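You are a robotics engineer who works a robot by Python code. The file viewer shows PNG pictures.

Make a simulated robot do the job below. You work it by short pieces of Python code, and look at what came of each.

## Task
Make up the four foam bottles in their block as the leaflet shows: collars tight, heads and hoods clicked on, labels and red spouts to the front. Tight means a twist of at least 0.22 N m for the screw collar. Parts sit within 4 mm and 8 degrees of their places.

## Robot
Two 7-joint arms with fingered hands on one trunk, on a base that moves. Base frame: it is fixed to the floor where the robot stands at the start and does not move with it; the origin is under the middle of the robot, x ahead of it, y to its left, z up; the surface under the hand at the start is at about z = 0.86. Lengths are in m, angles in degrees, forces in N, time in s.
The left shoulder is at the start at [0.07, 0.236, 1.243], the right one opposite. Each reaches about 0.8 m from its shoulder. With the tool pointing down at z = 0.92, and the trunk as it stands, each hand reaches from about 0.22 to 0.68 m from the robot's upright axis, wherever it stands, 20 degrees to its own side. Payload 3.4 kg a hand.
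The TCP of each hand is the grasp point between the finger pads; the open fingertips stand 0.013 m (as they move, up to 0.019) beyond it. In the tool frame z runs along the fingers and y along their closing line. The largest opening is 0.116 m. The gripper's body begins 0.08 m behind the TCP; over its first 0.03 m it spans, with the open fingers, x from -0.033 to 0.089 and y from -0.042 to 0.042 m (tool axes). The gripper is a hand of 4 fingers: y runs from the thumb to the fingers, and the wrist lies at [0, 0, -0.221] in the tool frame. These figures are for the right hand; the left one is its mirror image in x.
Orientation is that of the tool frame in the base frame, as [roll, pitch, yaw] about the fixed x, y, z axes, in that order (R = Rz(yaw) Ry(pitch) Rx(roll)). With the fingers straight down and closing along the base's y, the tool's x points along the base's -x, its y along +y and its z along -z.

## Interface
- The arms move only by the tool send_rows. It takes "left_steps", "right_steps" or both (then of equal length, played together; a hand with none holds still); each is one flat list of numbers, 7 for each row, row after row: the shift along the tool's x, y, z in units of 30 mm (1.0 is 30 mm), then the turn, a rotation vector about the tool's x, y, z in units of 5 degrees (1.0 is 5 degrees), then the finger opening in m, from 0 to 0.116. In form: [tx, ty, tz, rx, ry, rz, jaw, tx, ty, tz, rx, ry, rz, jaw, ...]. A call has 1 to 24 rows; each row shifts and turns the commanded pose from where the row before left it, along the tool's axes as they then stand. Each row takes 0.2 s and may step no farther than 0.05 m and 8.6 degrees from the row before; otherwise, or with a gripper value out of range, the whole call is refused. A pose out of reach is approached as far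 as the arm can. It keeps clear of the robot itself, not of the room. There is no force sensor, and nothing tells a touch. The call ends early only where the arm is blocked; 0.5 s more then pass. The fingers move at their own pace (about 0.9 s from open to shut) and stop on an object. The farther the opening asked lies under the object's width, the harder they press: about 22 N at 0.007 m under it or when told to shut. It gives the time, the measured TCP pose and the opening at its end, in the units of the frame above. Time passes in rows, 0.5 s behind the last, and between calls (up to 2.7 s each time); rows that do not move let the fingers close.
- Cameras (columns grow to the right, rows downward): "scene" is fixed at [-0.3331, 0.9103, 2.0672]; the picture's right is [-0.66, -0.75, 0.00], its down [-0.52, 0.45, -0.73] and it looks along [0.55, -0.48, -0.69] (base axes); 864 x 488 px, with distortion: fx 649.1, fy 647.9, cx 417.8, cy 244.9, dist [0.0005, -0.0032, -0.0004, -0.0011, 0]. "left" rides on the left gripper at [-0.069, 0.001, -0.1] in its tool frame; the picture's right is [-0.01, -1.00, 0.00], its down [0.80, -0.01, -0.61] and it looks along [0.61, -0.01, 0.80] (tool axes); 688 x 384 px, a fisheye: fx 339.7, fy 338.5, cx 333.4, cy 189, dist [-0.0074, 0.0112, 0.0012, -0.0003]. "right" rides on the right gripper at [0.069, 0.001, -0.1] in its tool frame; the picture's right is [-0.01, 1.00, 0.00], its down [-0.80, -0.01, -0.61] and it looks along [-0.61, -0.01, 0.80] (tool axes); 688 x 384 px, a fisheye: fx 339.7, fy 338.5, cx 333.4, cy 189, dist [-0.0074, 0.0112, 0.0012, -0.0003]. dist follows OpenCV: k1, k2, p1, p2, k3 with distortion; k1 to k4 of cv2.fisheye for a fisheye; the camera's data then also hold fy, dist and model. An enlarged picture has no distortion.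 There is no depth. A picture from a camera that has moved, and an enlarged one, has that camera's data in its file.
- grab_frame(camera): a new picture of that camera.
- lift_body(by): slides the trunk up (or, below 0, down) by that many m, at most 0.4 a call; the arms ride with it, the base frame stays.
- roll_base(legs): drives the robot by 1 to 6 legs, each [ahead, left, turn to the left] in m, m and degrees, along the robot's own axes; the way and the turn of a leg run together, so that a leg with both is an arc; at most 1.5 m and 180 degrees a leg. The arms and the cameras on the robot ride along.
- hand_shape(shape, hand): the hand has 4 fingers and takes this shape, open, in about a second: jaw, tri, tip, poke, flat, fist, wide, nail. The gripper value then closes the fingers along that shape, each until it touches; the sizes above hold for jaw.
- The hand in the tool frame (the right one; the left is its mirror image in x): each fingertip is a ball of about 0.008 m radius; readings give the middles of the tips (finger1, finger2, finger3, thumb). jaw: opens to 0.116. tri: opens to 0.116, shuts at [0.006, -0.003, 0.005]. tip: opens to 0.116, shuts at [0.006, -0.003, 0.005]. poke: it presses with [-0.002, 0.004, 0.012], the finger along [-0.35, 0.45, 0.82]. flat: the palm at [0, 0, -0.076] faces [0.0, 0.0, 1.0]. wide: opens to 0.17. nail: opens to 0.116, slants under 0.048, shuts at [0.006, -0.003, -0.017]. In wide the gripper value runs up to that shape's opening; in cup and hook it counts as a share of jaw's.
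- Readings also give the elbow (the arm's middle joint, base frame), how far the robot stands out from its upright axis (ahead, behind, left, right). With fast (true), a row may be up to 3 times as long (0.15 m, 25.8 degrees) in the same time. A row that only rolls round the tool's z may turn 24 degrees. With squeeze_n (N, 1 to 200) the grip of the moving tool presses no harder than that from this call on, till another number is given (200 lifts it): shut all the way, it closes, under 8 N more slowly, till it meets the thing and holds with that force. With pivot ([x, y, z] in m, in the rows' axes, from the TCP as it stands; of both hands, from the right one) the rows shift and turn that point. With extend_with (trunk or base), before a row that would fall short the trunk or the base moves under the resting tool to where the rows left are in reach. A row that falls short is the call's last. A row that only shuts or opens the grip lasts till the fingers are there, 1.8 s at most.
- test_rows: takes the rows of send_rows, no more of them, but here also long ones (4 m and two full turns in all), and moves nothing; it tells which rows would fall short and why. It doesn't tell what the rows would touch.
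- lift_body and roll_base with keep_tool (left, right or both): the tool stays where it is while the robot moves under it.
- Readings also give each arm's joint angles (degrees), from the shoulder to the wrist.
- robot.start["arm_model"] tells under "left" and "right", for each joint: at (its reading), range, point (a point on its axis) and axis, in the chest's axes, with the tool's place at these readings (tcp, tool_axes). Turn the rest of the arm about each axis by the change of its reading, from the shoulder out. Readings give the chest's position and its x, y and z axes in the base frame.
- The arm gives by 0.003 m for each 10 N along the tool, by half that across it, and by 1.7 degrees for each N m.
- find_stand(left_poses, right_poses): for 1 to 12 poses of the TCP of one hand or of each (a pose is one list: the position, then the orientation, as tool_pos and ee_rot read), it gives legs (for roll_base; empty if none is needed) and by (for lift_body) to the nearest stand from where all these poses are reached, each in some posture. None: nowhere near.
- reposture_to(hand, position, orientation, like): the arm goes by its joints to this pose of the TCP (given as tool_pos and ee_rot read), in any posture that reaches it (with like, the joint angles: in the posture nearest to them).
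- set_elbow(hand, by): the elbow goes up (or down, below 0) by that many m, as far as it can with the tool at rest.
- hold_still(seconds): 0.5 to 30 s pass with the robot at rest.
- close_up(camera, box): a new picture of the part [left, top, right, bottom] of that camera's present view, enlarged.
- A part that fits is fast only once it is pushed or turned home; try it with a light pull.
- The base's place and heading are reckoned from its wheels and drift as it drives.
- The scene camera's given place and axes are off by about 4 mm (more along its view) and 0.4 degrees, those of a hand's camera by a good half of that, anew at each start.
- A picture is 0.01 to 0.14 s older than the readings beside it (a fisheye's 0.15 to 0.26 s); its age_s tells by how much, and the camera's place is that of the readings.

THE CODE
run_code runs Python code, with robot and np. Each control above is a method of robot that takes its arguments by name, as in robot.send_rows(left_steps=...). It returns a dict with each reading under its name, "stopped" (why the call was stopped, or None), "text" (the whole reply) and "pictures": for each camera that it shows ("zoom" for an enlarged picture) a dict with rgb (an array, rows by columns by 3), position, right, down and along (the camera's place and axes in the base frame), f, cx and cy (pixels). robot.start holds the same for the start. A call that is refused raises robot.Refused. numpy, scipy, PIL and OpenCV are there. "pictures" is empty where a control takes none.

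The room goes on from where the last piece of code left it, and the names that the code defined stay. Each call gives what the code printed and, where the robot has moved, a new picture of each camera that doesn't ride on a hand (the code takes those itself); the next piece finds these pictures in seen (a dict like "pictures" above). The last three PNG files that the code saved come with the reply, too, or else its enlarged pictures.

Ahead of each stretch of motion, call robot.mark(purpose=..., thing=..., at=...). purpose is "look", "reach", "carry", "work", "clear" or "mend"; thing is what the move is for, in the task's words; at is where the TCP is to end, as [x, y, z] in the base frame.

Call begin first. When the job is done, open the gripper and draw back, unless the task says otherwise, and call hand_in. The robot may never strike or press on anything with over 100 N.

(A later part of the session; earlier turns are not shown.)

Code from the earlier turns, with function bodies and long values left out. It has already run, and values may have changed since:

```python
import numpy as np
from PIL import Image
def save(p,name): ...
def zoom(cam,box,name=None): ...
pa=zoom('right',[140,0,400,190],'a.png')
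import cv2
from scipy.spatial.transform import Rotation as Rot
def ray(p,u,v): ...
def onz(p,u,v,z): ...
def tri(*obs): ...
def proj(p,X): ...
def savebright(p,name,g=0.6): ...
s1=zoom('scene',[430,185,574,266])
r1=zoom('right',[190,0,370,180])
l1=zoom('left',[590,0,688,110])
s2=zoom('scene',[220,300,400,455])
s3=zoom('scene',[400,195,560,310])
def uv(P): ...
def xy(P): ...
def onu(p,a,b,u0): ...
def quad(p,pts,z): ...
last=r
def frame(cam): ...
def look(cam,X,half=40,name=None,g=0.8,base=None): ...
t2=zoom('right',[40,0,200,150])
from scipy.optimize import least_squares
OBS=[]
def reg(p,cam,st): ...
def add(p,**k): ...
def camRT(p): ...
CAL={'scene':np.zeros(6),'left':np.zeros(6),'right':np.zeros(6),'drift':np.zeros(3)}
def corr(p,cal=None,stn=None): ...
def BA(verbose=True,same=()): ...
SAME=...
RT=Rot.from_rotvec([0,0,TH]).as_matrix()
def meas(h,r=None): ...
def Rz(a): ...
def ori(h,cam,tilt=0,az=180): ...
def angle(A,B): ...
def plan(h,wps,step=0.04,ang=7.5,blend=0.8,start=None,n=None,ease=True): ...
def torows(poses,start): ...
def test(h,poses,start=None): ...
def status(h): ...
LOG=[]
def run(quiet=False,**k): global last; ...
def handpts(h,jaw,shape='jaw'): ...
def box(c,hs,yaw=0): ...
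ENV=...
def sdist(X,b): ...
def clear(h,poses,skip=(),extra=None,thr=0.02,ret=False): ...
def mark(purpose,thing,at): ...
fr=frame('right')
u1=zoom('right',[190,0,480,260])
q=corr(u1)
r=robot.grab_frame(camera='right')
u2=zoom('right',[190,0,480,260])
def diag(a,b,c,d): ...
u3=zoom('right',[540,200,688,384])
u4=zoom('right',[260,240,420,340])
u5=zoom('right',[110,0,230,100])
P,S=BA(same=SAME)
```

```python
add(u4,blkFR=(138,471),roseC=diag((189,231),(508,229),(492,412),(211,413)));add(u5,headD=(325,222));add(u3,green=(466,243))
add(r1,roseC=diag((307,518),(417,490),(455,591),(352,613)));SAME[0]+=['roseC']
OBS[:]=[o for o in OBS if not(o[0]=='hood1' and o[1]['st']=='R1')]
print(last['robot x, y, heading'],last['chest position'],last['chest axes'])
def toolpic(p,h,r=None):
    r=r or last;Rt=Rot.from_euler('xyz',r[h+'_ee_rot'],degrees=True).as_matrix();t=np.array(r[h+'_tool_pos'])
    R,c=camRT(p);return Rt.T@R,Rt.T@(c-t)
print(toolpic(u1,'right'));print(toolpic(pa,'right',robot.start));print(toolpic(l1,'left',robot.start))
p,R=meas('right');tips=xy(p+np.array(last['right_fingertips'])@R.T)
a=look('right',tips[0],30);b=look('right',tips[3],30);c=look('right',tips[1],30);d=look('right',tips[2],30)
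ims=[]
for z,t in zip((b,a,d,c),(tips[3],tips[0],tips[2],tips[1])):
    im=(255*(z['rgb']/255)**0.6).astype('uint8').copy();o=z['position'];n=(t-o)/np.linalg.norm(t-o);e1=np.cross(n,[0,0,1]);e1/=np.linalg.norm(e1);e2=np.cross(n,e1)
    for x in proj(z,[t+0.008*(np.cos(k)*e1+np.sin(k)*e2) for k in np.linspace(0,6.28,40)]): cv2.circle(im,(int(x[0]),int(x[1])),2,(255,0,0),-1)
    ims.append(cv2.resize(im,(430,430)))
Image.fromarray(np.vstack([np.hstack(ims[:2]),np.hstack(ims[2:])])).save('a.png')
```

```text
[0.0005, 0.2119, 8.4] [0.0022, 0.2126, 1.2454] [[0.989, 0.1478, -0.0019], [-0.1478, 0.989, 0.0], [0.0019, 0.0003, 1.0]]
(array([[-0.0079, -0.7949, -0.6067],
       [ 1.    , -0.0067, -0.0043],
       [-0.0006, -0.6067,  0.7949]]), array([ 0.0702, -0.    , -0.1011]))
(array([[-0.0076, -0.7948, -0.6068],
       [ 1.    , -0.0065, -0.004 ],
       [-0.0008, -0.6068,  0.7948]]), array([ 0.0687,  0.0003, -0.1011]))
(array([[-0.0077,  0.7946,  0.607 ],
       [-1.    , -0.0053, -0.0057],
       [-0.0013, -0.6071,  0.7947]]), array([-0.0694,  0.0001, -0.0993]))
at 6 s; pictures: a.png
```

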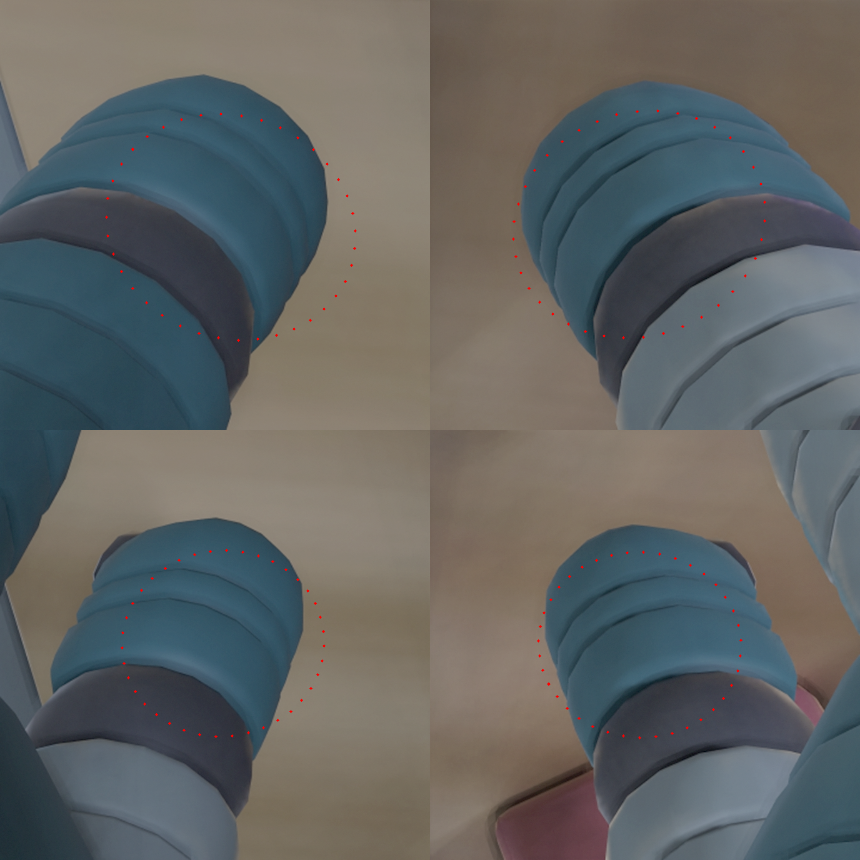

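```python
STSIG=[0.002]*3+[0.001]*3
PRI=[lambda cal:np.array([(cal['right'][3]+cal['right'][1]*.125-.0007)/.0003,(cal['right'][4]-cal['right'][0]*.125-.002)/.001])]
def BA(verbose=True,same=(),OB=None):
    OB=OB or OBS
    names=sorted({o[0] for o in OB if len({q[1]['st'] for q in OB if q[0]==o[0]})>1})
    ob=[o for o in OB if o[0] in names];sts=sorted({o[1]['st'] for o in ob if o[1]['st']!='S'})
    X0=np.array([tri(*[(corr(p),a,b) for n,p,a,b in ob if n==k])[0] for k in names])
    pics={id(o[1]):o[1] for o in ob};byp={i:[o for o in ob if id(o[1])==i] for i in pics}
    idx={i:[names.index(o[0]) for o in L] for i,L in byp.items()};px={i:np.array([o[2:] for o in L]) for i,L in byp.items()}
    def unpack(x):
        cal={'scene':x[:6],'left':x[6:12],'right':x[12:18],'drift':x[18:21]}
        S={s:x[21+6*i:27+6*i] for i,s in enumerate(sts)};return cal,S,x[21+6*len(sts):].reshape(-1,3)
    def f(x):
        cal,S,X=unpack(x);r=[]
        for i,p in pics.items():
            e=(proj(corr(p,cal,S.get(p['st'])),X[idx[i]])-px[i]).ravel()
            r.append(np.sign(e)*np.sqrt(2*2.25*(np.sqrt(1+e*e/2.25)-1)))
        r.append(cal['scene']/([0.005]*3+[0.003,0.003,0.006]))
        for c in('left','right'): r.append(cal[c]/([0.003]*3+[0.002]*3))
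        r.append(cal['drift']/[0.01,0.01,0.02])
        for s in sts: r.append(S[s]/STSIG)
        for grp in same:
            z=np.array([X[names.index(n),2] for n in grp if n in names]);r.append((z-z.mean())/0.0003)
        for g in PRI: r.append(g(cal))
        return np.concatenate(r)
    x0=np.concatenate([CAL['scene'],CAL['left'],CAL['right'],CAL['drift'],np.zeros(6*len(sts)),X0.ravel()])
    s=least_squares(f,x0,x_scale=0.001)
    cal,S,X=unpack(s.x);CAL.update({k:v.copy() for k,v in cal.items()})
    P=dict(zip(names,X));sd=np.sqrt(np.diag(np.linalg.inv(s.jac.T@s.jac)))
    if verbose:
        print('cost',2*s.cost,'dof',len(s.fun)-len(x0));print(CAL);print('sd left',sd[6:12],'right',sd[12:18])
        for k in S: print(k,(S[k]*1000).round(1))
        for n,p,a,b in ob:
            e=proj(corr(p,cal,S.get(p['st'])),P[n])[0]-[a,b]
            if np.abs(e).max()>2.5: print('  bad',n,p['st'],e)
    return P,S
P,S=BA(same=SAME)
for k in ['lemC','lavC','roseC','blkFR','woodR','pump1','pump4','green','collB','headD']: print(k,uv(P[k]))
```

```text
cost 151.1520968992697 dof 165
{'scene': array([ 0.0042, -0.0002, -0.0029,  0.0033, -0.003 ,  0.0111]), 'left': array([-0.0006, -0.0037,  0.0024,  0.0019,  0.001 , -0.0012]), 'right': array([-0.0045, -0.0004, -0.003 ,  0.0008,  0.0009,  0.001 ]), 'drift': array([-0.0025, -0.0042, -0.0024])}
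sd left [0.0022 0.0019 0.002  0.0013 0.0015 0.0012] right [0.0017 0.0015 0.0017 0.0003 0.0008 0.0015]
L0 [ 1.3 -0.1 -0.9  0.3 -0.1  0.4]
L1 [-0.7  0.3 -1.  -0.2 -0.4  0. ]
R0 [ 1.3 -1.7  1.3 -0.3  0.1  0.1]
R1 [-4.4  0.5  2.6  0.7  2.2 -0.1]
R2 [ 2.6 -0.5 -2.6 -0.6 -1.2 -0.5]
  bad headD R0 [-3.8826  2.1158]
lemC [ 0.4534 -0.2057  0.9061]
lavC [ 0.537  -0.1954  0.9062]
roseC [ 0.6216 -0.185   0.9061]
blkFR [ 0.6725 -0.2208  0.9061]
woodR [ 0.6778 -0.327   0.8686]
pump1 [0.5253 0.0126 1.0217]
pump4 [0.5243 0.2512 1.0218]
green [0.6231 0.083  0.989 ]
collB [0.4282 0.5553 0.892 ]
headD [ 0.4481 -0.2933  0.8898]
at 6 s; pictures: none, as the robot has not moved
```

```python
BLK0=np.array([.4958,-.1995]);Rg=ori('right',187.1)
off=np.array([-.001,.0015,.0015])
g=np.array([*BLK0,.886])-off
run(right=plan('right',[(g,Rg,None,.03)]))
run(right=[(g,Rg,0.0)]);print(last['right_fingertips'])
mark('carry','block',[.345,.16,.886])
run(right=[(g+[0,0,.004],Rg,0.0),(g+[0,0,.008],Rg,0.0)])
```

```text
right t 7.5 pos [ 0.4964 -0.1998  0.886 ] err mm [-0.4  1.2  1.5] rot err [-0.11  0.09 -0.1 ] open 0.1046 
  q [78.1, 70.2, -99.6, 89.1, 85.9, -69.2, -76.4] elbow [ 0.218 -0.273  1.215] chest z 1.2454 stopped None
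right t 9.1 pos [ 0.4963 -0.2003  0.8855] err mm [-0.5  0.7  1. ] rot err [-0.  -0.  -0.1] open 0.0786 
  q [78.1, 70.3, -99.6, 89.2, 85.9, -69.1, -76.5] elbow [ 0.218 -0.273  1.215] chest z 1.2454 stopped None
[[0.0188, 0.0464, 0.0049], [-0.0195, 0.0478, 0.0049], [-0.0185, -0.046, 0.005], [0.0191, -0.0467, 0.006]]
right t 10.1 pos [ 0.495  -0.2001  0.8882] err mm [-1.8  0.9 -4.3] rot err [-0.01  0.1  -0.1 ] open 0.078 
  q [78.4, 70.7, -99.2, 89.9, 85.8, -69.8, -76.1] elbow [ 0.214 -0.274  1.219] chest z 1.2459 stopped None
at 10 s; pictures: scene
```

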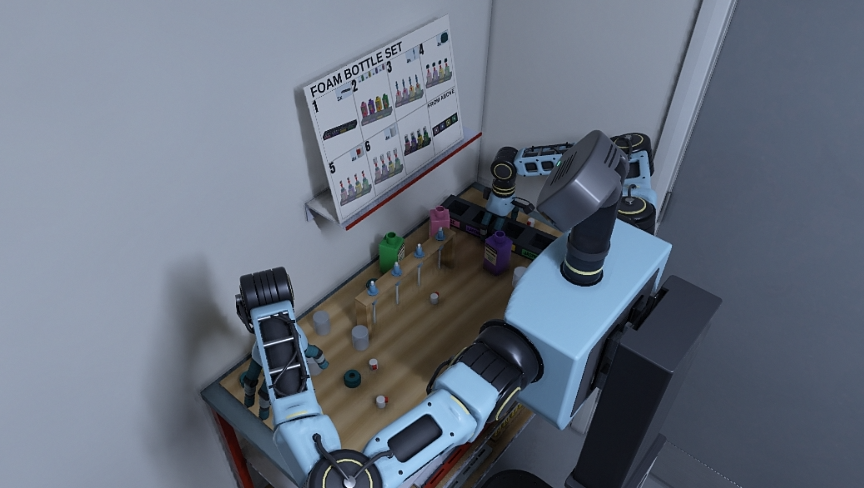

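```python
fr=frame('right');savebright(fr,'a.png',0.6)
u6=zoom('right',[150,0,520,340]);savebright(u6,'b.png',0.55);reg(u6,'right','R3')
z=zoom('scene',[430,170,574,280]);savebright(z,'c.png',0.6)
```

```text
at 10 s; pictures: a.png, b.png, c.png
```

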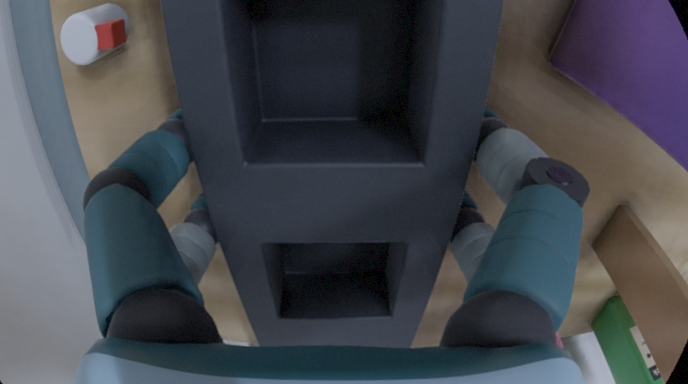

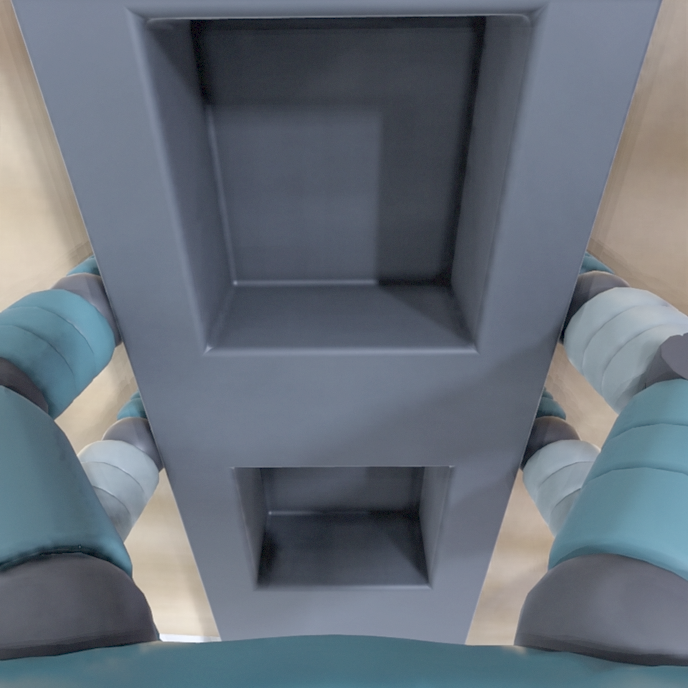

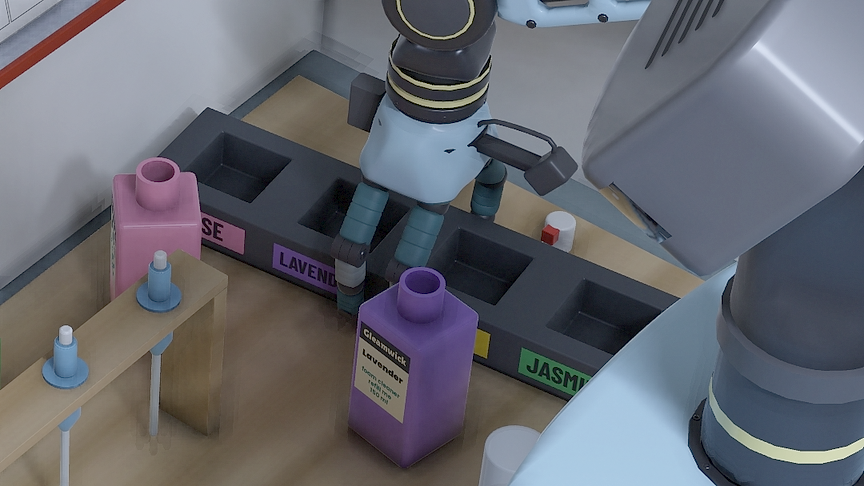

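```python
z1=zoom('scene',[430,185,574,266])
def gray(p): return cv2.cvtColor(np.asarray(p['rgb']).astype('uint8'),cv2.COLOR_RGB2GRAY).astype(np.float32)
def shift(A,B,x0,y0,x1,y1,m=15):
    T=A[y0:y1,x0:x1];S_=B[y0-m:y1+m,x0-m:x1+m];c=cv2.matchTemplate(S_,T,cv2.TM_CCOEFF_NORMED);j,i=np.unravel_index(c.argmax(),c.shape)
    sp=lambda a,b,d:0.5*(a-d)/(a-2*b+d)
    return round(float(i-m+sp(c[j,i-1],c[j,i],c[j,i+1])),2),round(float(j-m+sp(c[j-1,i],c[j,i],c[j+1,i])),2),round(float(c.max()),3)
A,B=gray(s1),gray(z1)
print('rose label',shift(A,B,122,195,190,262),'far corner',shift(A,B,95,45,200,125),'jasmine',shift(A,B,540,380,620,450),'pink',shift(A,B,20,115,100,190),'purple',shift(A,B,380,290,460,360))
```

```text
rose label (-0.75, -3.16, 0.968) far corner (-0.41, -2.39, 0.966) jasmine (-0.36, -5.8, 0.953) pink (-0.04, -0.04, 0.979) purple (-0.02, -0.0, 0.949)
at 10 s; pictures: 066_zoom.png
```

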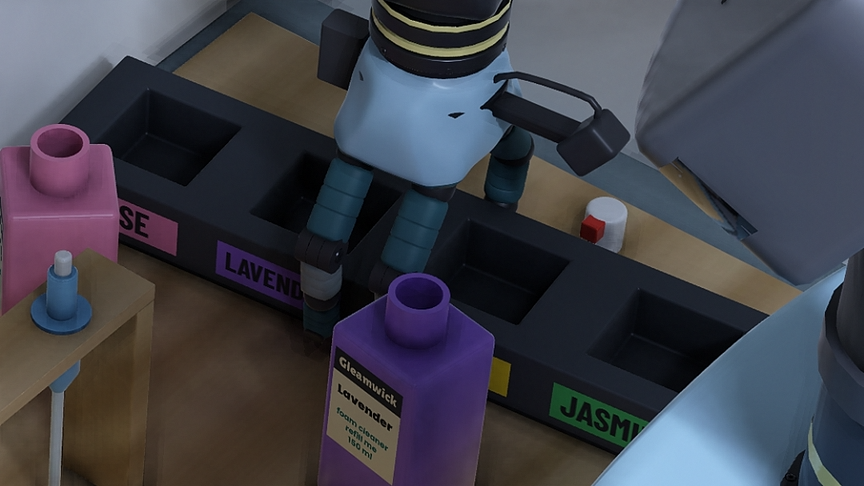

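```python
for k in P: print(k,uv(P[k]),end='; ')
zh=P['hood2'][2]
h4=uv(onz(corr(s3),606,327,zh));print('\nhood4',h4,uv(onz(corr(l1),396,634,zh)),'width',np.linalg.norm(onz(corr(s3),574,327,zh)-onz(corr(s3),639,327,zh)))
print('collC',uv(onz(corr(s2),238,240,P['collA'][2])))
def upd_env():
    for k,y in dict(purple=80.5,pink=42,green=197,yellow=40).items():
        c=uv(P[k]);ENV[k]=box([c[0],c[1],.9165],[.025,.025,.0525],y);ENV[k+'N']=box([c[0],c[1],.979],[.013,.013,.01],y)
    for k in P:
        c=uv(P[k])
        if k[:4]=='pump': ENV[k]=box([c[0],c[1],.948],[.006,.006,.073])
        if k[:4]=='coll': ENV[k]=box([c[0],c[1],.878],[.018,.018,.014])
        if k[:4]=='head': ENV[k]=box([c[0],c[1],.877],[.012,.012,.012])
        if k[:4]=='hood': ENV[k]=box([c[0],c[1],.89],[.02,.02,.026])
upd_env();ENV['hood4']=box([h4[0],h4[1],.89],[.02,.02,.026])
hd=uv(P['headD']);sh=uv(P['shelf']);pu=uv(P['purple'])
for c,a in [((.468,-.215),-19),((.47,-.218),-18),((.475,-.218),-18),((.48,-.222),-17),((.485,-.222),-17),((.49,-.225),-15)]:
    c=np.array(c);e=np.array([np.cos(np.radians(a)),np.sin(np.radians(a))]);n=np.array([-e[1],e[0]])
    f=lambda X:np.array([(X[:2]-c)@e,(X[:2]-c)@n]).round(3)
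    print(c,a,'shift',np.linalg.norm(c-BLK0).round(3),'rose',(c+.127*e).round(3),'to shelf end',round(sh[1]-(c+.127*e)[1],3),'lav to corner',np.linalg.norm(c+.0423*e-sh[:2]).round(3),'head',f(hd),'hood',f(h4),'purple',f(pu))
```

```text
blkFR [ 0.6725 -0.2208  0.9061]; collA [0.4542 0.3964 0.892 ]; collB [0.4282 0.5553 0.892 ]; collD [0.6102 0.1657 0.892 ]; green [0.6231 0.083  0.989 ]; headA [0.3666 0.3992 0.8897]; headB [0.445  0.3396 0.8896]; headC [0.4697 0.1003 0.8896]; headD [ 0.4481 -0.2933  0.8898]; hood1 [0.5121 0.3117 0.915 ]; hood2 [0.5418 0.4306 0.9152]; hood3 [0.6105 0.3401 0.9149]; lavC [ 0.537  -0.1954  0.9062]; lavFL [ 0.559  -0.1678  0.9062]; lavFR [ 0.5658 -0.2184  0.906 ]; lavNL [ 0.5087 -0.1734  0.9062]; lavNR [ 0.5146 -0.2242  0.9059]; lemC [ 0.4534 -0.2057  0.9061]; lemFL [ 0.4753 -0.1777  0.9062]; lemFR [ 0.4818 -0.228   0.9059]; lemNL [ 0.4244 -0.1835  0.9062]; lemNR [ 0.4309 -0.2342  0.9059]; pink [ 0.5974 -0.074   0.989 ]; pump1 [0.5253 0.0126 1.0217]; pump2 [0.5251 0.0923 1.0218]; pump3 [0.5248 0.1716 1.0218]; pump4 [0.5243 0.2512 1.0218]; purple [ 0.4244 -0.0962  0.9892]; roseC [ 0.6216 -0.185   0.9061]; roseFR [ 0.6502 -0.2074  0.9061]; roseNL [ 0.593  -0.1631  0.9062]; roseNR [ 0.5989 -0.214   0.906 ]; shelf [ 0.567  -0.1905  1.1766]; tabR [ 0.6929 -0.3646  0.8607]; woodR [ 0.6778 -0.327   0.8686]; yellow [0.6135 0.4812 0.9891]; 
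hood4 [ 0.3425 -0.0846  0.9152] [ 0.343  -0.0879  0.9152] width 0.038175152453950256
collC [0.6216 0.5467 0.892 ]
[ 0.468 -0.215] -19 shift 0.032 rose [ 0.588 -0.256] to shelf end 0.066 lav to corner 0.07 head [ 0.007 -0.08 ] hood [-0.161  0.082] purple [-0.08   0.098]
[ 0.47  -0.218] -18 shift 0.032 rose [ 0.591 -0.257] to shelf end 0.067 lav to corner 0.07 head [ 0.002 -0.078] hood [-0.162  0.087] purple [-0.081  0.102]
[ 0.475 -0.218] -18 shift 0.028 rose [ 0.596 -0.257] to shelf end 0.067 lav to corner 0.066 head [-0.002 -0.08 ] hood [-0.167  0.086] purple [-0.086  0.1  ]
[ 0.48  -0.222] -17 shift 0.027 rose [ 0.601 -0.259] to shelf end 0.069 lav to corner 0.064 head [-0.01  -0.077] hood [-0.172  0.091] purple [-0.09   0.104]
[ 0.485 -0.222] -17 shift 0.025 rose [ 0.606 -0.259] to shelf end 0.069 lav to corner 0.06 head [-0.014 -0.079] hood [-0.176  0.09 ] purple [-0.095  0.103]
[ 0.49  -0.225] -15 shift 0.026 rose [ 0.613 -0.258] to shelf end 0.067 lav to corner 0.058 head [-0.023 -0.077] hood [-0.179  0.097] purple [-0.097  0.107]
at 10 s; pictures: none, as the robot has not moved
```

```python
BC=np.array([.466,-.213]);BY=-19.0
g1=np.array([*BC,.886])-off;R1=ori('right',180+BY)
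mark('carry','block',[*BC,.886])
pl=plan('right',[(g+[0,0,.014],None,None,.008),(g1+[0,0,.014],R1,None,.012),(g1+[0,0,.0],None,None,.006)],ang=5)
print(len(pl),test('right',pl))
run(right=pl)
```

```text
10 every row is in reach
right fingertips at the last pose, as now bent (base frame): [[0.481, -0.097, 0.881], [0.518, -0.104, 0.881], [0.5, -0.195, 0.881], [0.463, -0.188, 0.881]]
right t 13.1 pos [ 0.4666 -0.2134  0.8851] err mm [-0.4  1.1  0.6] rot err [-0.28  0.1   0.1 ] open 0.078 
  q [76.2, 77.0, -98.2, 96.1, 83.9, -68.9, -50.0] elbow [ 0.188 -0.282  1.221] chest z 1.2459 stopped None
at 13 s; pictures: scene
```

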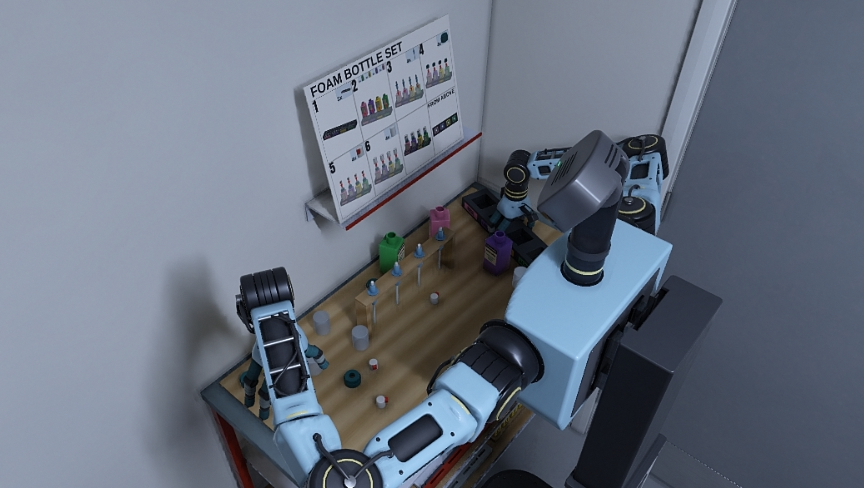

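```python
fr=frame('right');savebright(fr,'a.png',0.6)
u7=zoom('right',[150,0,520,340]);reg(u7,'right','R4');savebright(u7,'b.png',0.55)
z=zoom('scene',[430,170,574,280]);savebright(z,'c.png',0.6)
```

```text
at 13 s; pictures: a.png, b.png, c.png
```

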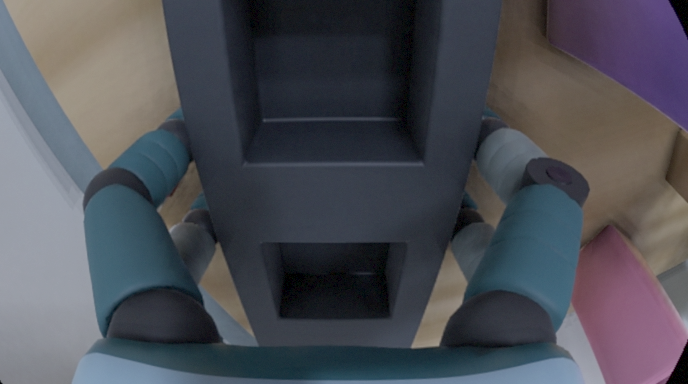

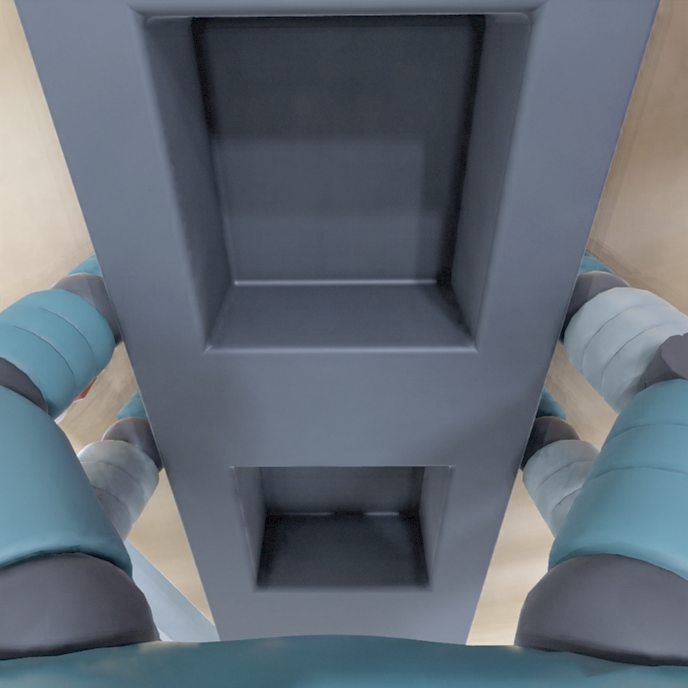

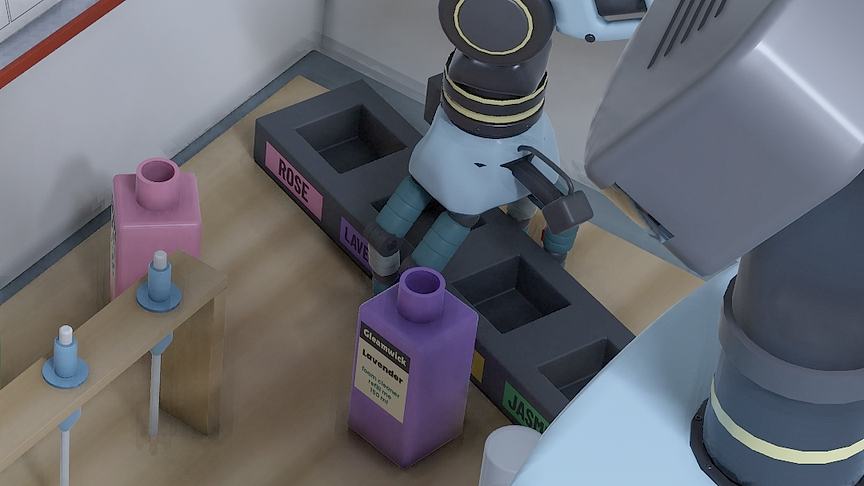

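```python
for zt in (.900,.903,.906):
    o=[]
    for p,a,b in ((u1,[(199,14),(509,7),(478,307),(235,309)],[(252,431),(461,428),(446,581),(268,583)]),(u7,[(132,14),(548,10),(479,354),(203,353)],[(228,466),(456,466),(434,591),(252,591)])):
        A=uv(onz(corr(p),*diag(*a),zt));B=uv(onz(corr(p),*diag(*b),zt));o+=[np.linalg.norm(A-B).round(4),(A+B)[:2]/2,np.degrees(np.arctan2(*(B-A)[1::-1])).round(1)]
    print(zt,o)
q=corr(u5);c=uv(onz(q,325,222,.889));s_=uv(onz(q,465,238,.888));print('headD',c,'spout az',np.degrees(np.arctan2(*(s_-c)[1::-1])),np.linalg.norm(s_-c),'dia',np.linalg.norm(onz(q,325,126,.889)-onz(q,345,320,.889)))
ENV['block']=box([*BC,.885],[.1755,.04,.02],BY)
Rh=ori('right',105);HD=uv(P['headD'])
gp=np.array([HD[0],HD[1],.935])-Rh@[.019,0,0]
pl=[(g1,R1,.09)]+plan('right',[(g1+[0,0,.055],None,None,.03),(gp-off+[0,0,.01],Rh,.055)],start=(g1,R1,.09))
print(len(pl),test('right',pl));clear('right',pl+[(gp-[0,0,.05],Rh,.05)],thr=.025)
```

```text
0.9 [np.float64(0.0883), array([ 0.4992, -0.199 ]), np.float64(7.2), np.float64(0.0895), array([ 0.4707, -0.2154]), np.float64(-18.8)]
0.903 [np.float64(0.0865), array([ 0.4977, -0.1992]), np.float64(7.2), np.float64(0.0864), array([ 0.4683, -0.2145]), np.float64(-18.8)]
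0.906 [np.float64(0.0847), array([ 0.4962, -0.1995]), np.float64(7.2), np.float64(0.0832), array([ 0.4658, -0.2137]), np.float64(-18.8)]
headD [ 0.4492 -0.2932  0.889 ] spout az 89.69321423208906 0.0149087811786395 dia 0.01923355952381537
12 every row is in reach
right fingertips at the last pose, as now bent (base frame): [[0.527, -0.21, 0.94], [0.542, -0.245, 0.94], [0.456, -0.281, 0.94], [0.442, -0.246, 0.94]]
clear: {'side': (0.0159, 11, [0.0, 0.0, -0.221]), 'table': (0.0105, 0, [-0.019, -0.053, 0.005]), 'block': (0.002, 0, [-0.019, 0.055, -0.019]), 'purple': (0.0235, 0, [0.019, 0.056, -0.043]), 'headD': (0.0022, 0, [-0.019, -0.054, -0.007])}
at 13 s; pictures: scene
```

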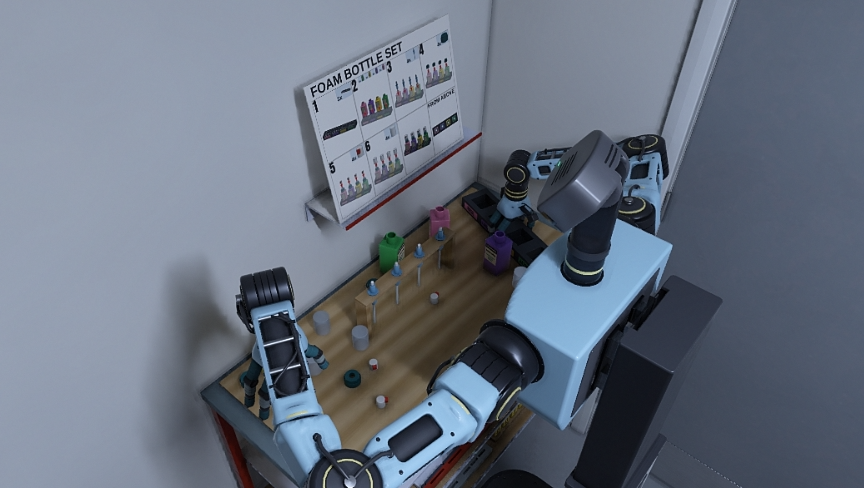

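```python
mark('clear','block',g1+[0,0,.055])
pl=[(g1,R1,.088)]+plan('right',[(g1+[0,0,.055],None,None,.03),(gp-off+[0,0,.005],Rh,.055)],start=(g1,R1,.088))
mark('reach','head behind the block',gp-[0,0,.052])
run(right=pl)
fr=frame('right');savebright(fr,'a.png',0.6)
v1=look('right',P['headD'],70,'b.png');reg(v1,'right','R5')
```

```text
right t 17.4 pos [ 0.4536 -0.3112  0.9406] err mm [-0.4  2.   2.1] rot err [-0.03  0.1   0.  ] open 0.0546 
  q [77.3, 84.6, -90.6, 86.3, 89.6, -76.7, -12.6] elbow [ 0.154 -0.294  1.232] chest z 1.2455 stopped None
at 17 s; pictures: scene, a.png, b.png
```

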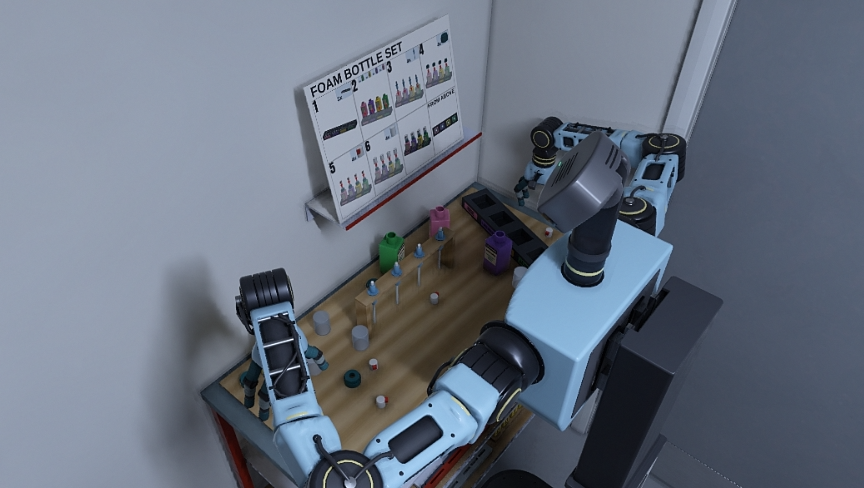

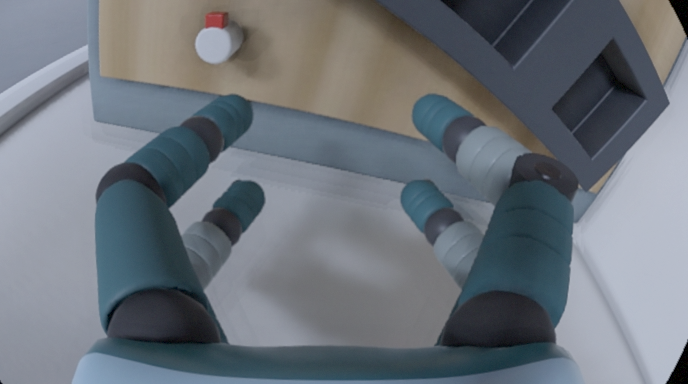

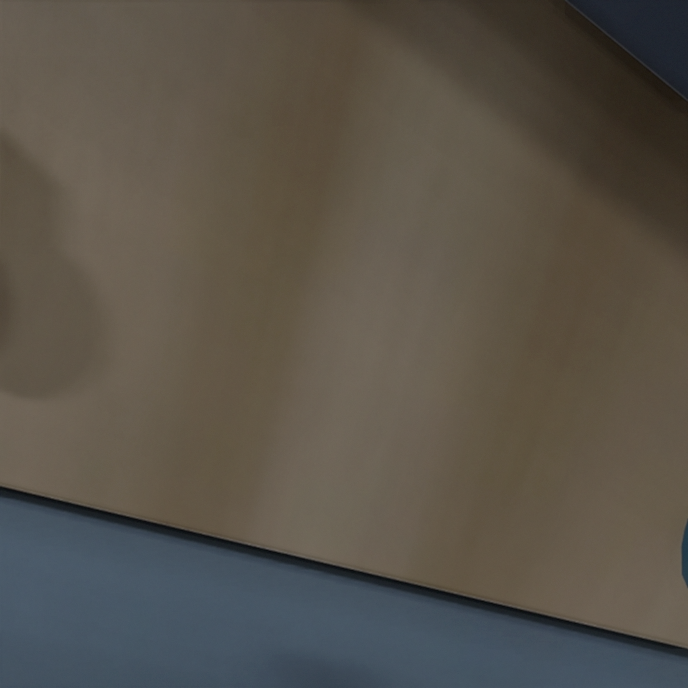

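```python
v1=zoom('right',[170,0,270,100]);reg(v1,'right','R5');savebright(v1,'a.png',.8)
v2=zoom('right',[440,0,688,230]);reg(v2,'right','R5');savebright(v2,'b.png',.6)
s10=zoom('scene',[450,175,594,256]);reg(s10,'scene','S');savebright(s10,'c.png',.6)
for L in LOG[-2:]: print(L[1]['t'],L[1]['right_fingertips'])
```

```text
13.1 [[0.0188, 0.0464, 0.0049], [-0.0195, 0.0478, 0.0049], [-0.0185, -0.046, 0.005], [0.0194, -0.0459, 0.0046]]
17.4 [[0.0189, 0.0348, 0.0036], [-0.0192, 0.0343, 0.0037], [-0.0189, -0.0349, 0.0036], [0.0197, -0.0351, 0.0049]]
at 17 s; pictures: a.png, b.png, c.png
```

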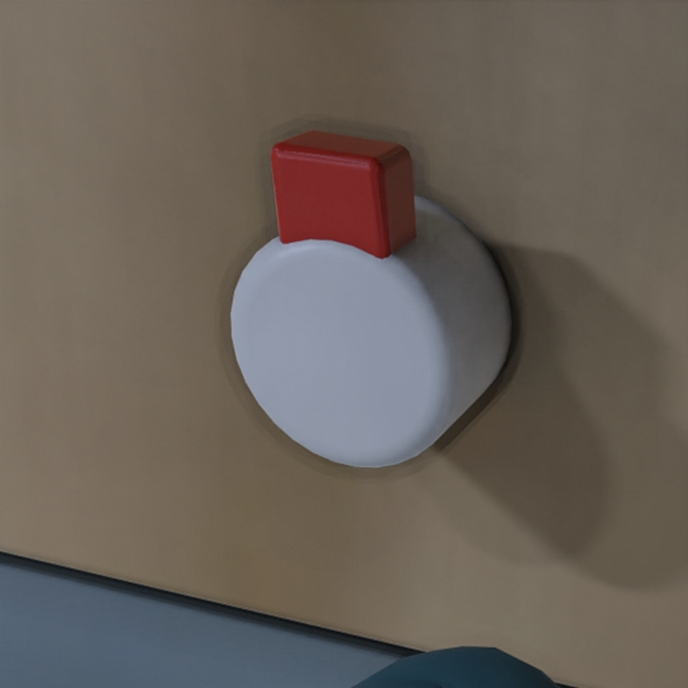

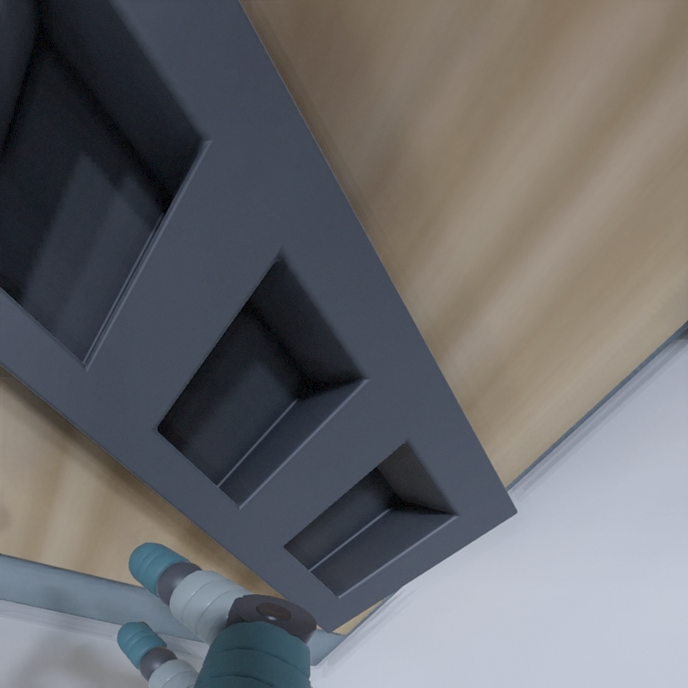

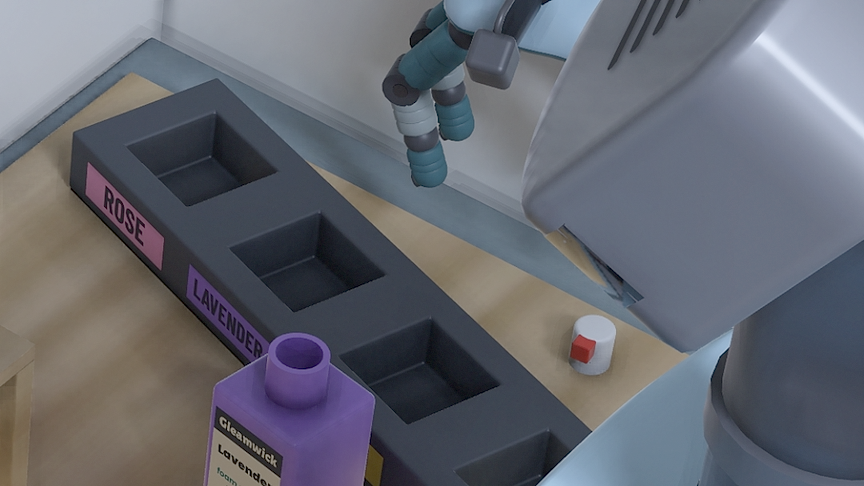

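```python
add(v1,headD2=(338,352));add(s10,headD2=(594,327));SAME[2]+=['headD2']
add(s10,lavC2=diag((229,248),(320,210),(386,274),(295,313)),roseC2=diag((125,146),(216,111),(277,171),(186,208)),blkFR2=(217,78),blkFL2=(72,131),lemC2=diag((338,354),(430,317),(501,386),(408,424)))
add(v2,lavC2=diag((156,430),(281,248),(370,379),(238,509)),roseC2=diag((283,546),(409,440),(459,516),(339,598)),blkFL2=(518,512))
add(u7,lemC2=diag((132,14),(548,10),(479,354),(203,353)),lavC2=diag((228,466),(456,466),(434,591),(252,591)))
SAME[0]+=['lavC2','roseC2','lemC2','blkFL2']
P,S=BA(same=SAME)
for k in ['headD2','lemC2','lavC2','roseC2','blkFL2','woodR','tabR','shelf','purple','pink','green']: print(k,uv(P[k]))
q=corr(v1);c=uv(onz(q,338,352,P['headD2'][2]));s_=uv(onz(q,328,153,P['headD2'][2]-.001));print('spout az',np.degrees(np.arctan2(*(s_-c)[1::-1])),np.linalg.norm(s_-c))
e=np.array([np.cos(np.radians(BY)),np.sin(np.radians(BY))]);n=np.array([-e[1],e[0]]);print((c[:2]-BC)@e,(c[:2]-BC)@n)
q=corr(reg(fr,'right','R5') or fr);print('table side edge',uv(onz(q,97,121,.862)),uv(onz(q,330,168,.862)))
```

```text
cost 161.1736768346709 dof 177
{'scene': array([ 0.0035, -0.001 , -0.0034,  0.0036, -0.0038,  0.0116]), 'left': array([-0.0005, -0.0036,  0.002 ,  0.0018,  0.0007, -0.0011]), 'right': array([-0.0046,  0.0006, -0.003 ,  0.0007,  0.001 ,  0.0014]), 'drift': array([-0.002, -0.004, -0.002])}
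sd left [0.0022 0.0019 0.002  0.0013 0.0013 0.0012] right [0.0017 0.0015 0.0016 0.0003 0.0008 0.0012]
L0 [ 1.3 -0.  -0.8  0.2 -0.2  0.3]
L1 [-0.6  0.2 -0.9 -0.1 -0.3  0. ]
R0 [ 0.9 -1.4  1.2 -0.2  0.1 -0. ]
R1 [-4.6  0.5  2.9  0.9  2.5 -0.1]
R2 [ 2.9 -0.7 -2.4  0.  -0.9 -1. ]
R4 [-0.3 -0.2 -0.6 -0.7 -0.8  0.6]
R5 [ 0.3 -0.7  0.3 -0.2  0.2 -0. ]
  bad headD R0 [-3.5548  2.0399]
headD2 [ 0.3904 -0.2917  0.8896]
lemC2 [ 0.4262 -0.2013  0.9052]
lavC2 [ 0.5063 -0.2287  0.9052]
roseC2 [ 0.5867 -0.2557  0.9054]
blkFL2 [ 0.6446 -0.2322  0.9052]
woodR [ 0.6789 -0.3266  0.8678]
tabR [ 0.6941 -0.3642  0.8599]
shelf [ 0.5681 -0.1903  1.1759]
purple [ 0.4253 -0.0959  0.9888]
pink [ 0.5982 -0.0736  0.9886]
green [0.6238 0.0835 0.9886]
spout az 95.08009706370113 0.014698521122901294
-0.04574338179562665 -0.09924911830289723
table side edge [ 0.2986 -0.3636  0.862 ] [ 0.4642 -0.3641  0.862 ]
at 17 s; pictures: none, as the robot has not moved
```

```python
P['headD']=P['headD2'];upd_env();del ENV['headD2']
ENV['side']=box([0,-.468,1],[2,.1,1]);ENV['shelf']=box([.632,.047,1.174],[.067,.239,.009]);ENV['table']=box([.49,.13,.764],[.205,.5,.1])
ENV['rack']=box([.525,.132,.984],[.02,.161,.005]);ENV['legR']=box([.525,-.022,.92],[.02,.006,.06]);ENV['legL']=box([.525,.286,.92],[.02,.006,.06])
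def handpts(h,jaw,shape='jaw'):
    L=[];m=1 if h=='right' else -1
    for sx in(-1,1):
        for sy in(-1,1):
            b=np.array([sx*.019,sy*.028,-.085]);t=np.array([sx*.019,sy*(jaw/2+.008),.005]);kn=np.array([sx*.019,sy*(0.048+jaw*0.11),-.043])
            for a in np.linspace(0,1,4): L.append([*(b+(kn-b)*a),.013])
            for a in np.linspace(0.25,1,4): L.append([*(kn+(t-kn)*a),.013-.004*a])
    for x in(-.019,0,.019):
        for y in(-.028,0,.028):
            for z in(-.09,-.11): L.append([x,y,z,.014])
    for z in(-.135,-.155,-.175,-.195): L.append([0,0,z,.031])
    L+=[[m*.05,0,-.1,.012],[m*.073,0,-.103,.018],[-m*.03,0,-.15,.016],[0,0,-.221,.046]]
    return np.array(L)
AM=robot.start['arm_model']
def fk(h,q,r=None):
    r=r or last;m=AM[h];R=np.eye(3);t=np.zeros(3);pts=[];axs=[]
    for i in range(7):
        a=np.array(m['axis'][i]);c=np.array(m['point'][i]);pts.append(R@c+t);axs.append(R@a)
        Ri=Rot.from_rotvec(a/np.linalg.norm(a)*np.radians(q[i]-m['at'][i])).as_matrix();t=t+R@(c-Ri@c);R=R@Ri
    C=RT.T@np.array(r['chest axes']).T;c0=uv(r['chest position'])
    return C@(R@np.array(m['tcp'])+t)+c0,C@R@np.array(m['tool_axes']).T,np.array(pts)@C.T+c0,np.array(axs)@C.T
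def ik(h,p,R,q0,ez=None,r=None):
    def f(q):
        a,B,pts,_=fk(h,q,r);e=[*(a-p)*100,*Rot.from_matrix(B@R.T).as_rotvec()*20,*(q-q0)*1e-4]
        if ez is not None: e.append((pts[3][2]-ez)*10)
        return np.array(e)
    s=least_squares(f,np.array(q0,float));return s.x,fk(h,s.x,r)[2],np.abs(s.fun[:6]).max()
print(fk('right',last['right_joint angles'])[0],meas('right')[0])
zb=P['pink'][2]-.02
quad(corr(r1),[(543,540),(625,460),(720,528),(636,612)],zb)
PK=uv(P['pink'])
for tilt in (28,32,36):
  for zg in (.935,.948):
    R=ori('right',-47,tilt,133);pos=np.array([PK[0],PK[1],zg])-R@[0,0,.005]
    print(tilt,zg);clear('right',[(pos-R@[0,0,d],R,.08) for d in (0,.03,.06)],thr=.03,skip=('pink',))
R=ori('right',-47,32,133);pos=np.array([PK[0],PK[1],.945])
for ez in (1.25,1.2,1.15,1.1): 
    q,pts,e=ik('right',pos,R,[80,60,-90,80,80,-70,150],ez);print(ez,q.round(0),pts[3],round(e,3))
```

```text
[ 0.4519 -0.3129  0.9414] [ 0.4536 -0.3112  0.9406]
[[0.5919, -0.1068], [0.564, -0.0723], [0.5967, -0.0394], [0.6295, -0.0747]] centre [ 0.5943 -0.0731]
   len 0.0444 ang 128.9
   len 0.0464 ang 45.1
   len 0.0482 ang -47.2
28 0.935
clear: {'shelf': (0.0029, 1, [0.0, 0.0, -0.221]), 'rack': (0.0098, 0, [-0.019, 0.0, -0.09]), 'legR': (0.018, 0, [-0.019, 0.0, -0.09]), 'pinkN': (0.0204, 0, [0.019, -0.038, -0.071]), 'pump1': (0.0191, 1, [-0.019, 0.0, -0.09])}
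28 0.948
clear: {'shelf': (-0.0031, 0, [0.0, 0.0, -0.221]), 'leaflet': (0.0259, 0, [0.0, 0.0, -0.221]), 'rack': (0.0218, 0, [-0.019, 0.0, -0.09]), 'legR': (0.029, 0, [-0.019, 0.038, -0.071]), 'pinkN': (0.0259, 1, [0.019, 0.048, 0.005]), 'pump1': (0.0252, 0, [-0.019, 0.0, -0.11])}
32 0.935
clear: {'shelf': (0.0147, 1, [0.0, 0.0, -0.221]), 'rack': (0.0043, 0, [-0.019, 0.0, -0.09]), 'legR': (0.0127, 0, [-0.019, 0.0, -0.09]), 'pinkN': (0.0208, 0, [0.019, -0.038, -0.071]), 'pump1': (0.0107, 1, [-0.019, 0.0, -0.09])}
32 0.948
clear: {'shelf': (0.0087, 0, [0.0, 0.0, -0.221]), 'rack': (0.0165, 0, [-0.019, 0.0, -0.09]), 'legR': (0.0244, 0, [-0.019, 0.038, -0.071]), 'pinkN': (0.026, 1, [0.019, 0.048, 0.005]), 'pump1': (0.0173, 0, [-0.019, 0.0, -0.11])}
36 0.935
clear: {'shelf': (0.0271, 1, [0.0, 0.0, -0.221]), 'rack': (-0.0014, 0, [-0.019, 0.0, -0.09]), 'legR': (0.0072, 0, [-0.019, 0.0, -0.09]), 'pinkN': (0.0219, 0, [0.019, -0.038, -0.071]), 'pump1': (0.003, 1, [-0.019, 0.0, -0.09])}
36 0.948
clear: {'shelf': (0.0202, 2, [0.073, 0.0, -0.103]), 'rack': (0.0111, 0, [-0.019, 0.0, -0.09]), 'legR': (0.0199, 0, [-0.019, 0.038, -0.071]), 'pinkN': (0.026, 1, [0.019, -0.048, 0.005]), 'pump1': (0.0097, 1, [-0.019, 0.0, -0.09])}
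1.25 [  95.   42. -116.   94.   59.  -75.  200.] [ 0.3221 -0.1894  1.25  ] 0.0
1.2 [ 78.  45. -94.  94.  49. -84. 193.] [ 0.3096 -0.1995  1.2   ] 0.0
1.15 [ 62.  44. -73.  94.  38. -92. 185.] [ 0.2958 -0.1954  1.15  ] 0.0
1.1 [ 47.  38. -52.  94.  25. -98. 175.] [ 0.2805 -0.1756  1.1   ] 0.0
at 17 s; pictures: none, as the robot has not moved
```

```python
PKY=43.0;tilt=34
Rp=ori('right',PKY-90,tilt,PKY+90);gp=np.array([PK[0],PK[1],.946])-Rp@[0,0,.005]
pre=gp-Rp@[0,0,.075]
pl=plan('right',[([.47,-.26,1.04],ori('right',50),None),([.49,-.12,1.09],ori('right',-25,20,150),.08),(pre,Rp,None)])
print(len(pl),pre);print(test('right',pl+[(gp,Rp,.08)]));clear('right',pl,thr=.03)
for base_v in (0.21,0.33,0.42):
    r=dict(last);r['chest position']=list(xy(uv(last['chest position'])+[0,base_v-.21,0]))
    for name,pos,R,q0 in [('pink pick',gp,Rp,150),('pink put',[.587,-.256,.96],ori('right',-19,tilt,161),100),('green pick',[.624,.083,.95],ori('right',17,32,197),90),('green put',[.346,-.174,.96],ori('right',251,32,71),170),('yellow',[.6135,.481,.95],ori('right',40,25,220),90),('yel put',[.426,-.201,.96],ori('right',71,25,251),0)]:
        o=[]
        for ez in (1.23,1.13):
            q,pts,e=ik('right',np.array(pos),R,[80,60,-90,80,80,-70,q0],ez,r);o+=[q.round(0),round(e,2)]
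        print(base_v,name,*o)
```

```text
23 [ 0.5677 -0.0409  1.0123]
every row is in reach
right fingertips at the last pose, as now bent (base frame): [[0.591, -0.025, 0.958], [0.566, -0.005, 0.937], [0.61, 0.049, 0.936], [0.635, 0.029, 0.957]]
clear: {'shelf': (-0.0023, 20, [0.073, 0.0, -0.103]), 'leaflet': (0.0231, 21, [0.073, 0.0, -0.103]), 'side': (0.0124, 0, [0.0, 0.0, -0.221]), 'rack': (0.0267, 22, [-0.019, 0.05, -0.007]), 'pump1': (0.0296, 20, [-0.019, -0.05, -0.007])}
0.21 pink pick [  88.   44. -107.   96.   53.  -81.  199.] 0.0 [ 55.  42. -65.  96.  31. -95. 183.] 0.0
0.21 pink put [  83.   78. -100.   97.   59.  -49.  142.] 0.0 [ 19.  63. -18.  97.  46. -67. 127.] 0.0
0.21 green pick [  88.   39. -107.   95.   61.  -50.  143.] 0.0 [ 57.  38. -67.  95.  46. -68. 128.] 0.0
0.21 green put [  85.   76. -105.  129.   68. -106.  254.] 0.0 [  16.   65.  -29.  129.   49. -125.  241.] 0.0
0.21 yellow [ 74. -38. -78.  11.  60. -50. 103.] 2.31 [ 70. -39. -53.  12.  34. -52. 101.] 2.31
0.21 yel put [ 104.   97. -118.  103.  109.  -67.   19.] 0.0 [ 162.  117. -157.  103.   89.  -88.   23.] 0.0
0.33 pink pick [  88.   60. -106.   95.   51.  -71.  185.] 0.0 [ 44.  54. -49.  95.  32. -86. 168.] 0.0
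0.33 pink put [  83.   79. -100.   75.   80.  -41.  113.] 0.0 [ 20.  62.  -9.  75.  54. -62. 102.] 0.0
0.33 green pick [  88.   57. -106.   96.   69.  -44.  124.] 0.0 [ 47.  52. -52.  96.  54. -64. 111.] 0.0
0.33 green put [ 112.   93. -130.  120.   59. -100.  229.] 0.0 [ 162.  115. -168.  120.   39. -116.  215.] 0.0
0.33 yellow [  89.  -15. -115.   43.   99.  -49.  111.] 0.0 [ 57. -22. -41.  43.  22. -74.  95.] 0.0
0.33 yel put [ 126.   93. -139.   76.  117.  -77.   -3.] 0.0 [ -3.  63.  21.  76.  85. -99.   1.] 0.0
0.42 pink pick [  87.   67. -106.   87.   54.  -63.  172.] 0.0 [ 35.  58. -35.  87.  34. -78. 156.] 0.0
0.42 pink put [  88.   70. -113.   46.  113.  -38.   79.] 0.0 [ 38.  52.   2.  46.  47. -64.  74.] 0.0
0.42 green pick [  87.   66. -105.   91.   81.  -41.  104.] 0.0 [ 38.  57. -39.  91.  62. -62.  95.] 0.0
0.42 green put [ 100.   98. -116.  107.   56.  -92.  213.] 0.0 [ 156.  117. -155.  107.   35. -108.  198.] 0.0
0.42 yellow [  88.    7. -106.   68.   84.  -51.  116.] 0.0 [ 63.   6. -67.  68.  50. -73. 106.] 0.0
0.42 yel put [  87.   77. -110.   39.  131.  -85.  -25.] 0.0 [  43.   48.   38.   39.   21. -115.  -33.] 0.01
at 17 s; pictures: scene
```

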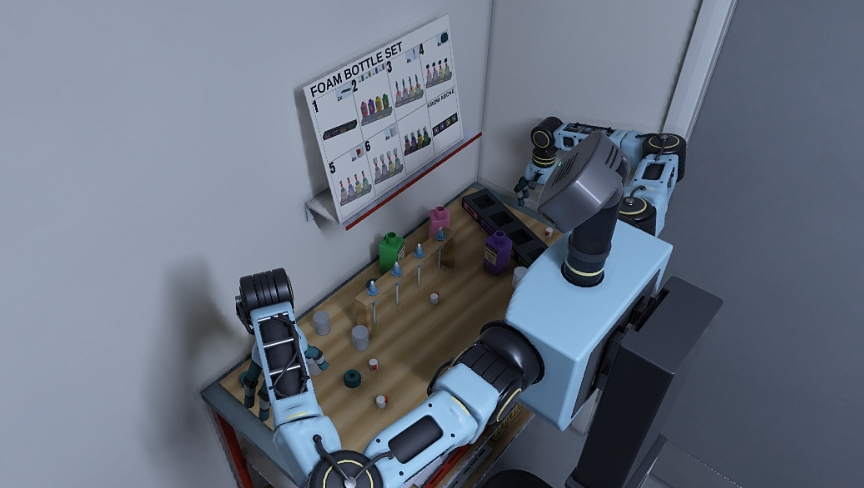

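```python
w=zoom('left',[0,0,330,384]);savebright(w,'a.png',.7);print(w['f'],w['cx'],w['cy'])
fl=frame('left');savebright(fl,'b.png',.7)
for n,(a,b) in dict(carton1=(66,50),carton2=(175,35),basket=(55,35),shelf=(95,310),shelf2=(30,200)).items(): print(n,uv(onz(fl,a,b,0)),uv(onz(fl,a,b,0.2)))
```

```text
217.7 466.6 221.1
carton1 [0.2619 1.7808 0.    ] [0.2933 1.5908 0.2   ]
carton2 [0.2397 1.2021 0.    ] [0.2747 1.1052 0.2   ]
basket [0.3438 1.829  0.    ] [0.362  1.6313 0.2   ]
shelf [-1.9159  2.7074  0.    ] [-1.5343  2.3684  0.2   ]
shelf2 [-0.6241  2.5871  0.    ] [-0.4502  2.2675  0.2   ]
at 17 s; pictures: a.png, b.png
```

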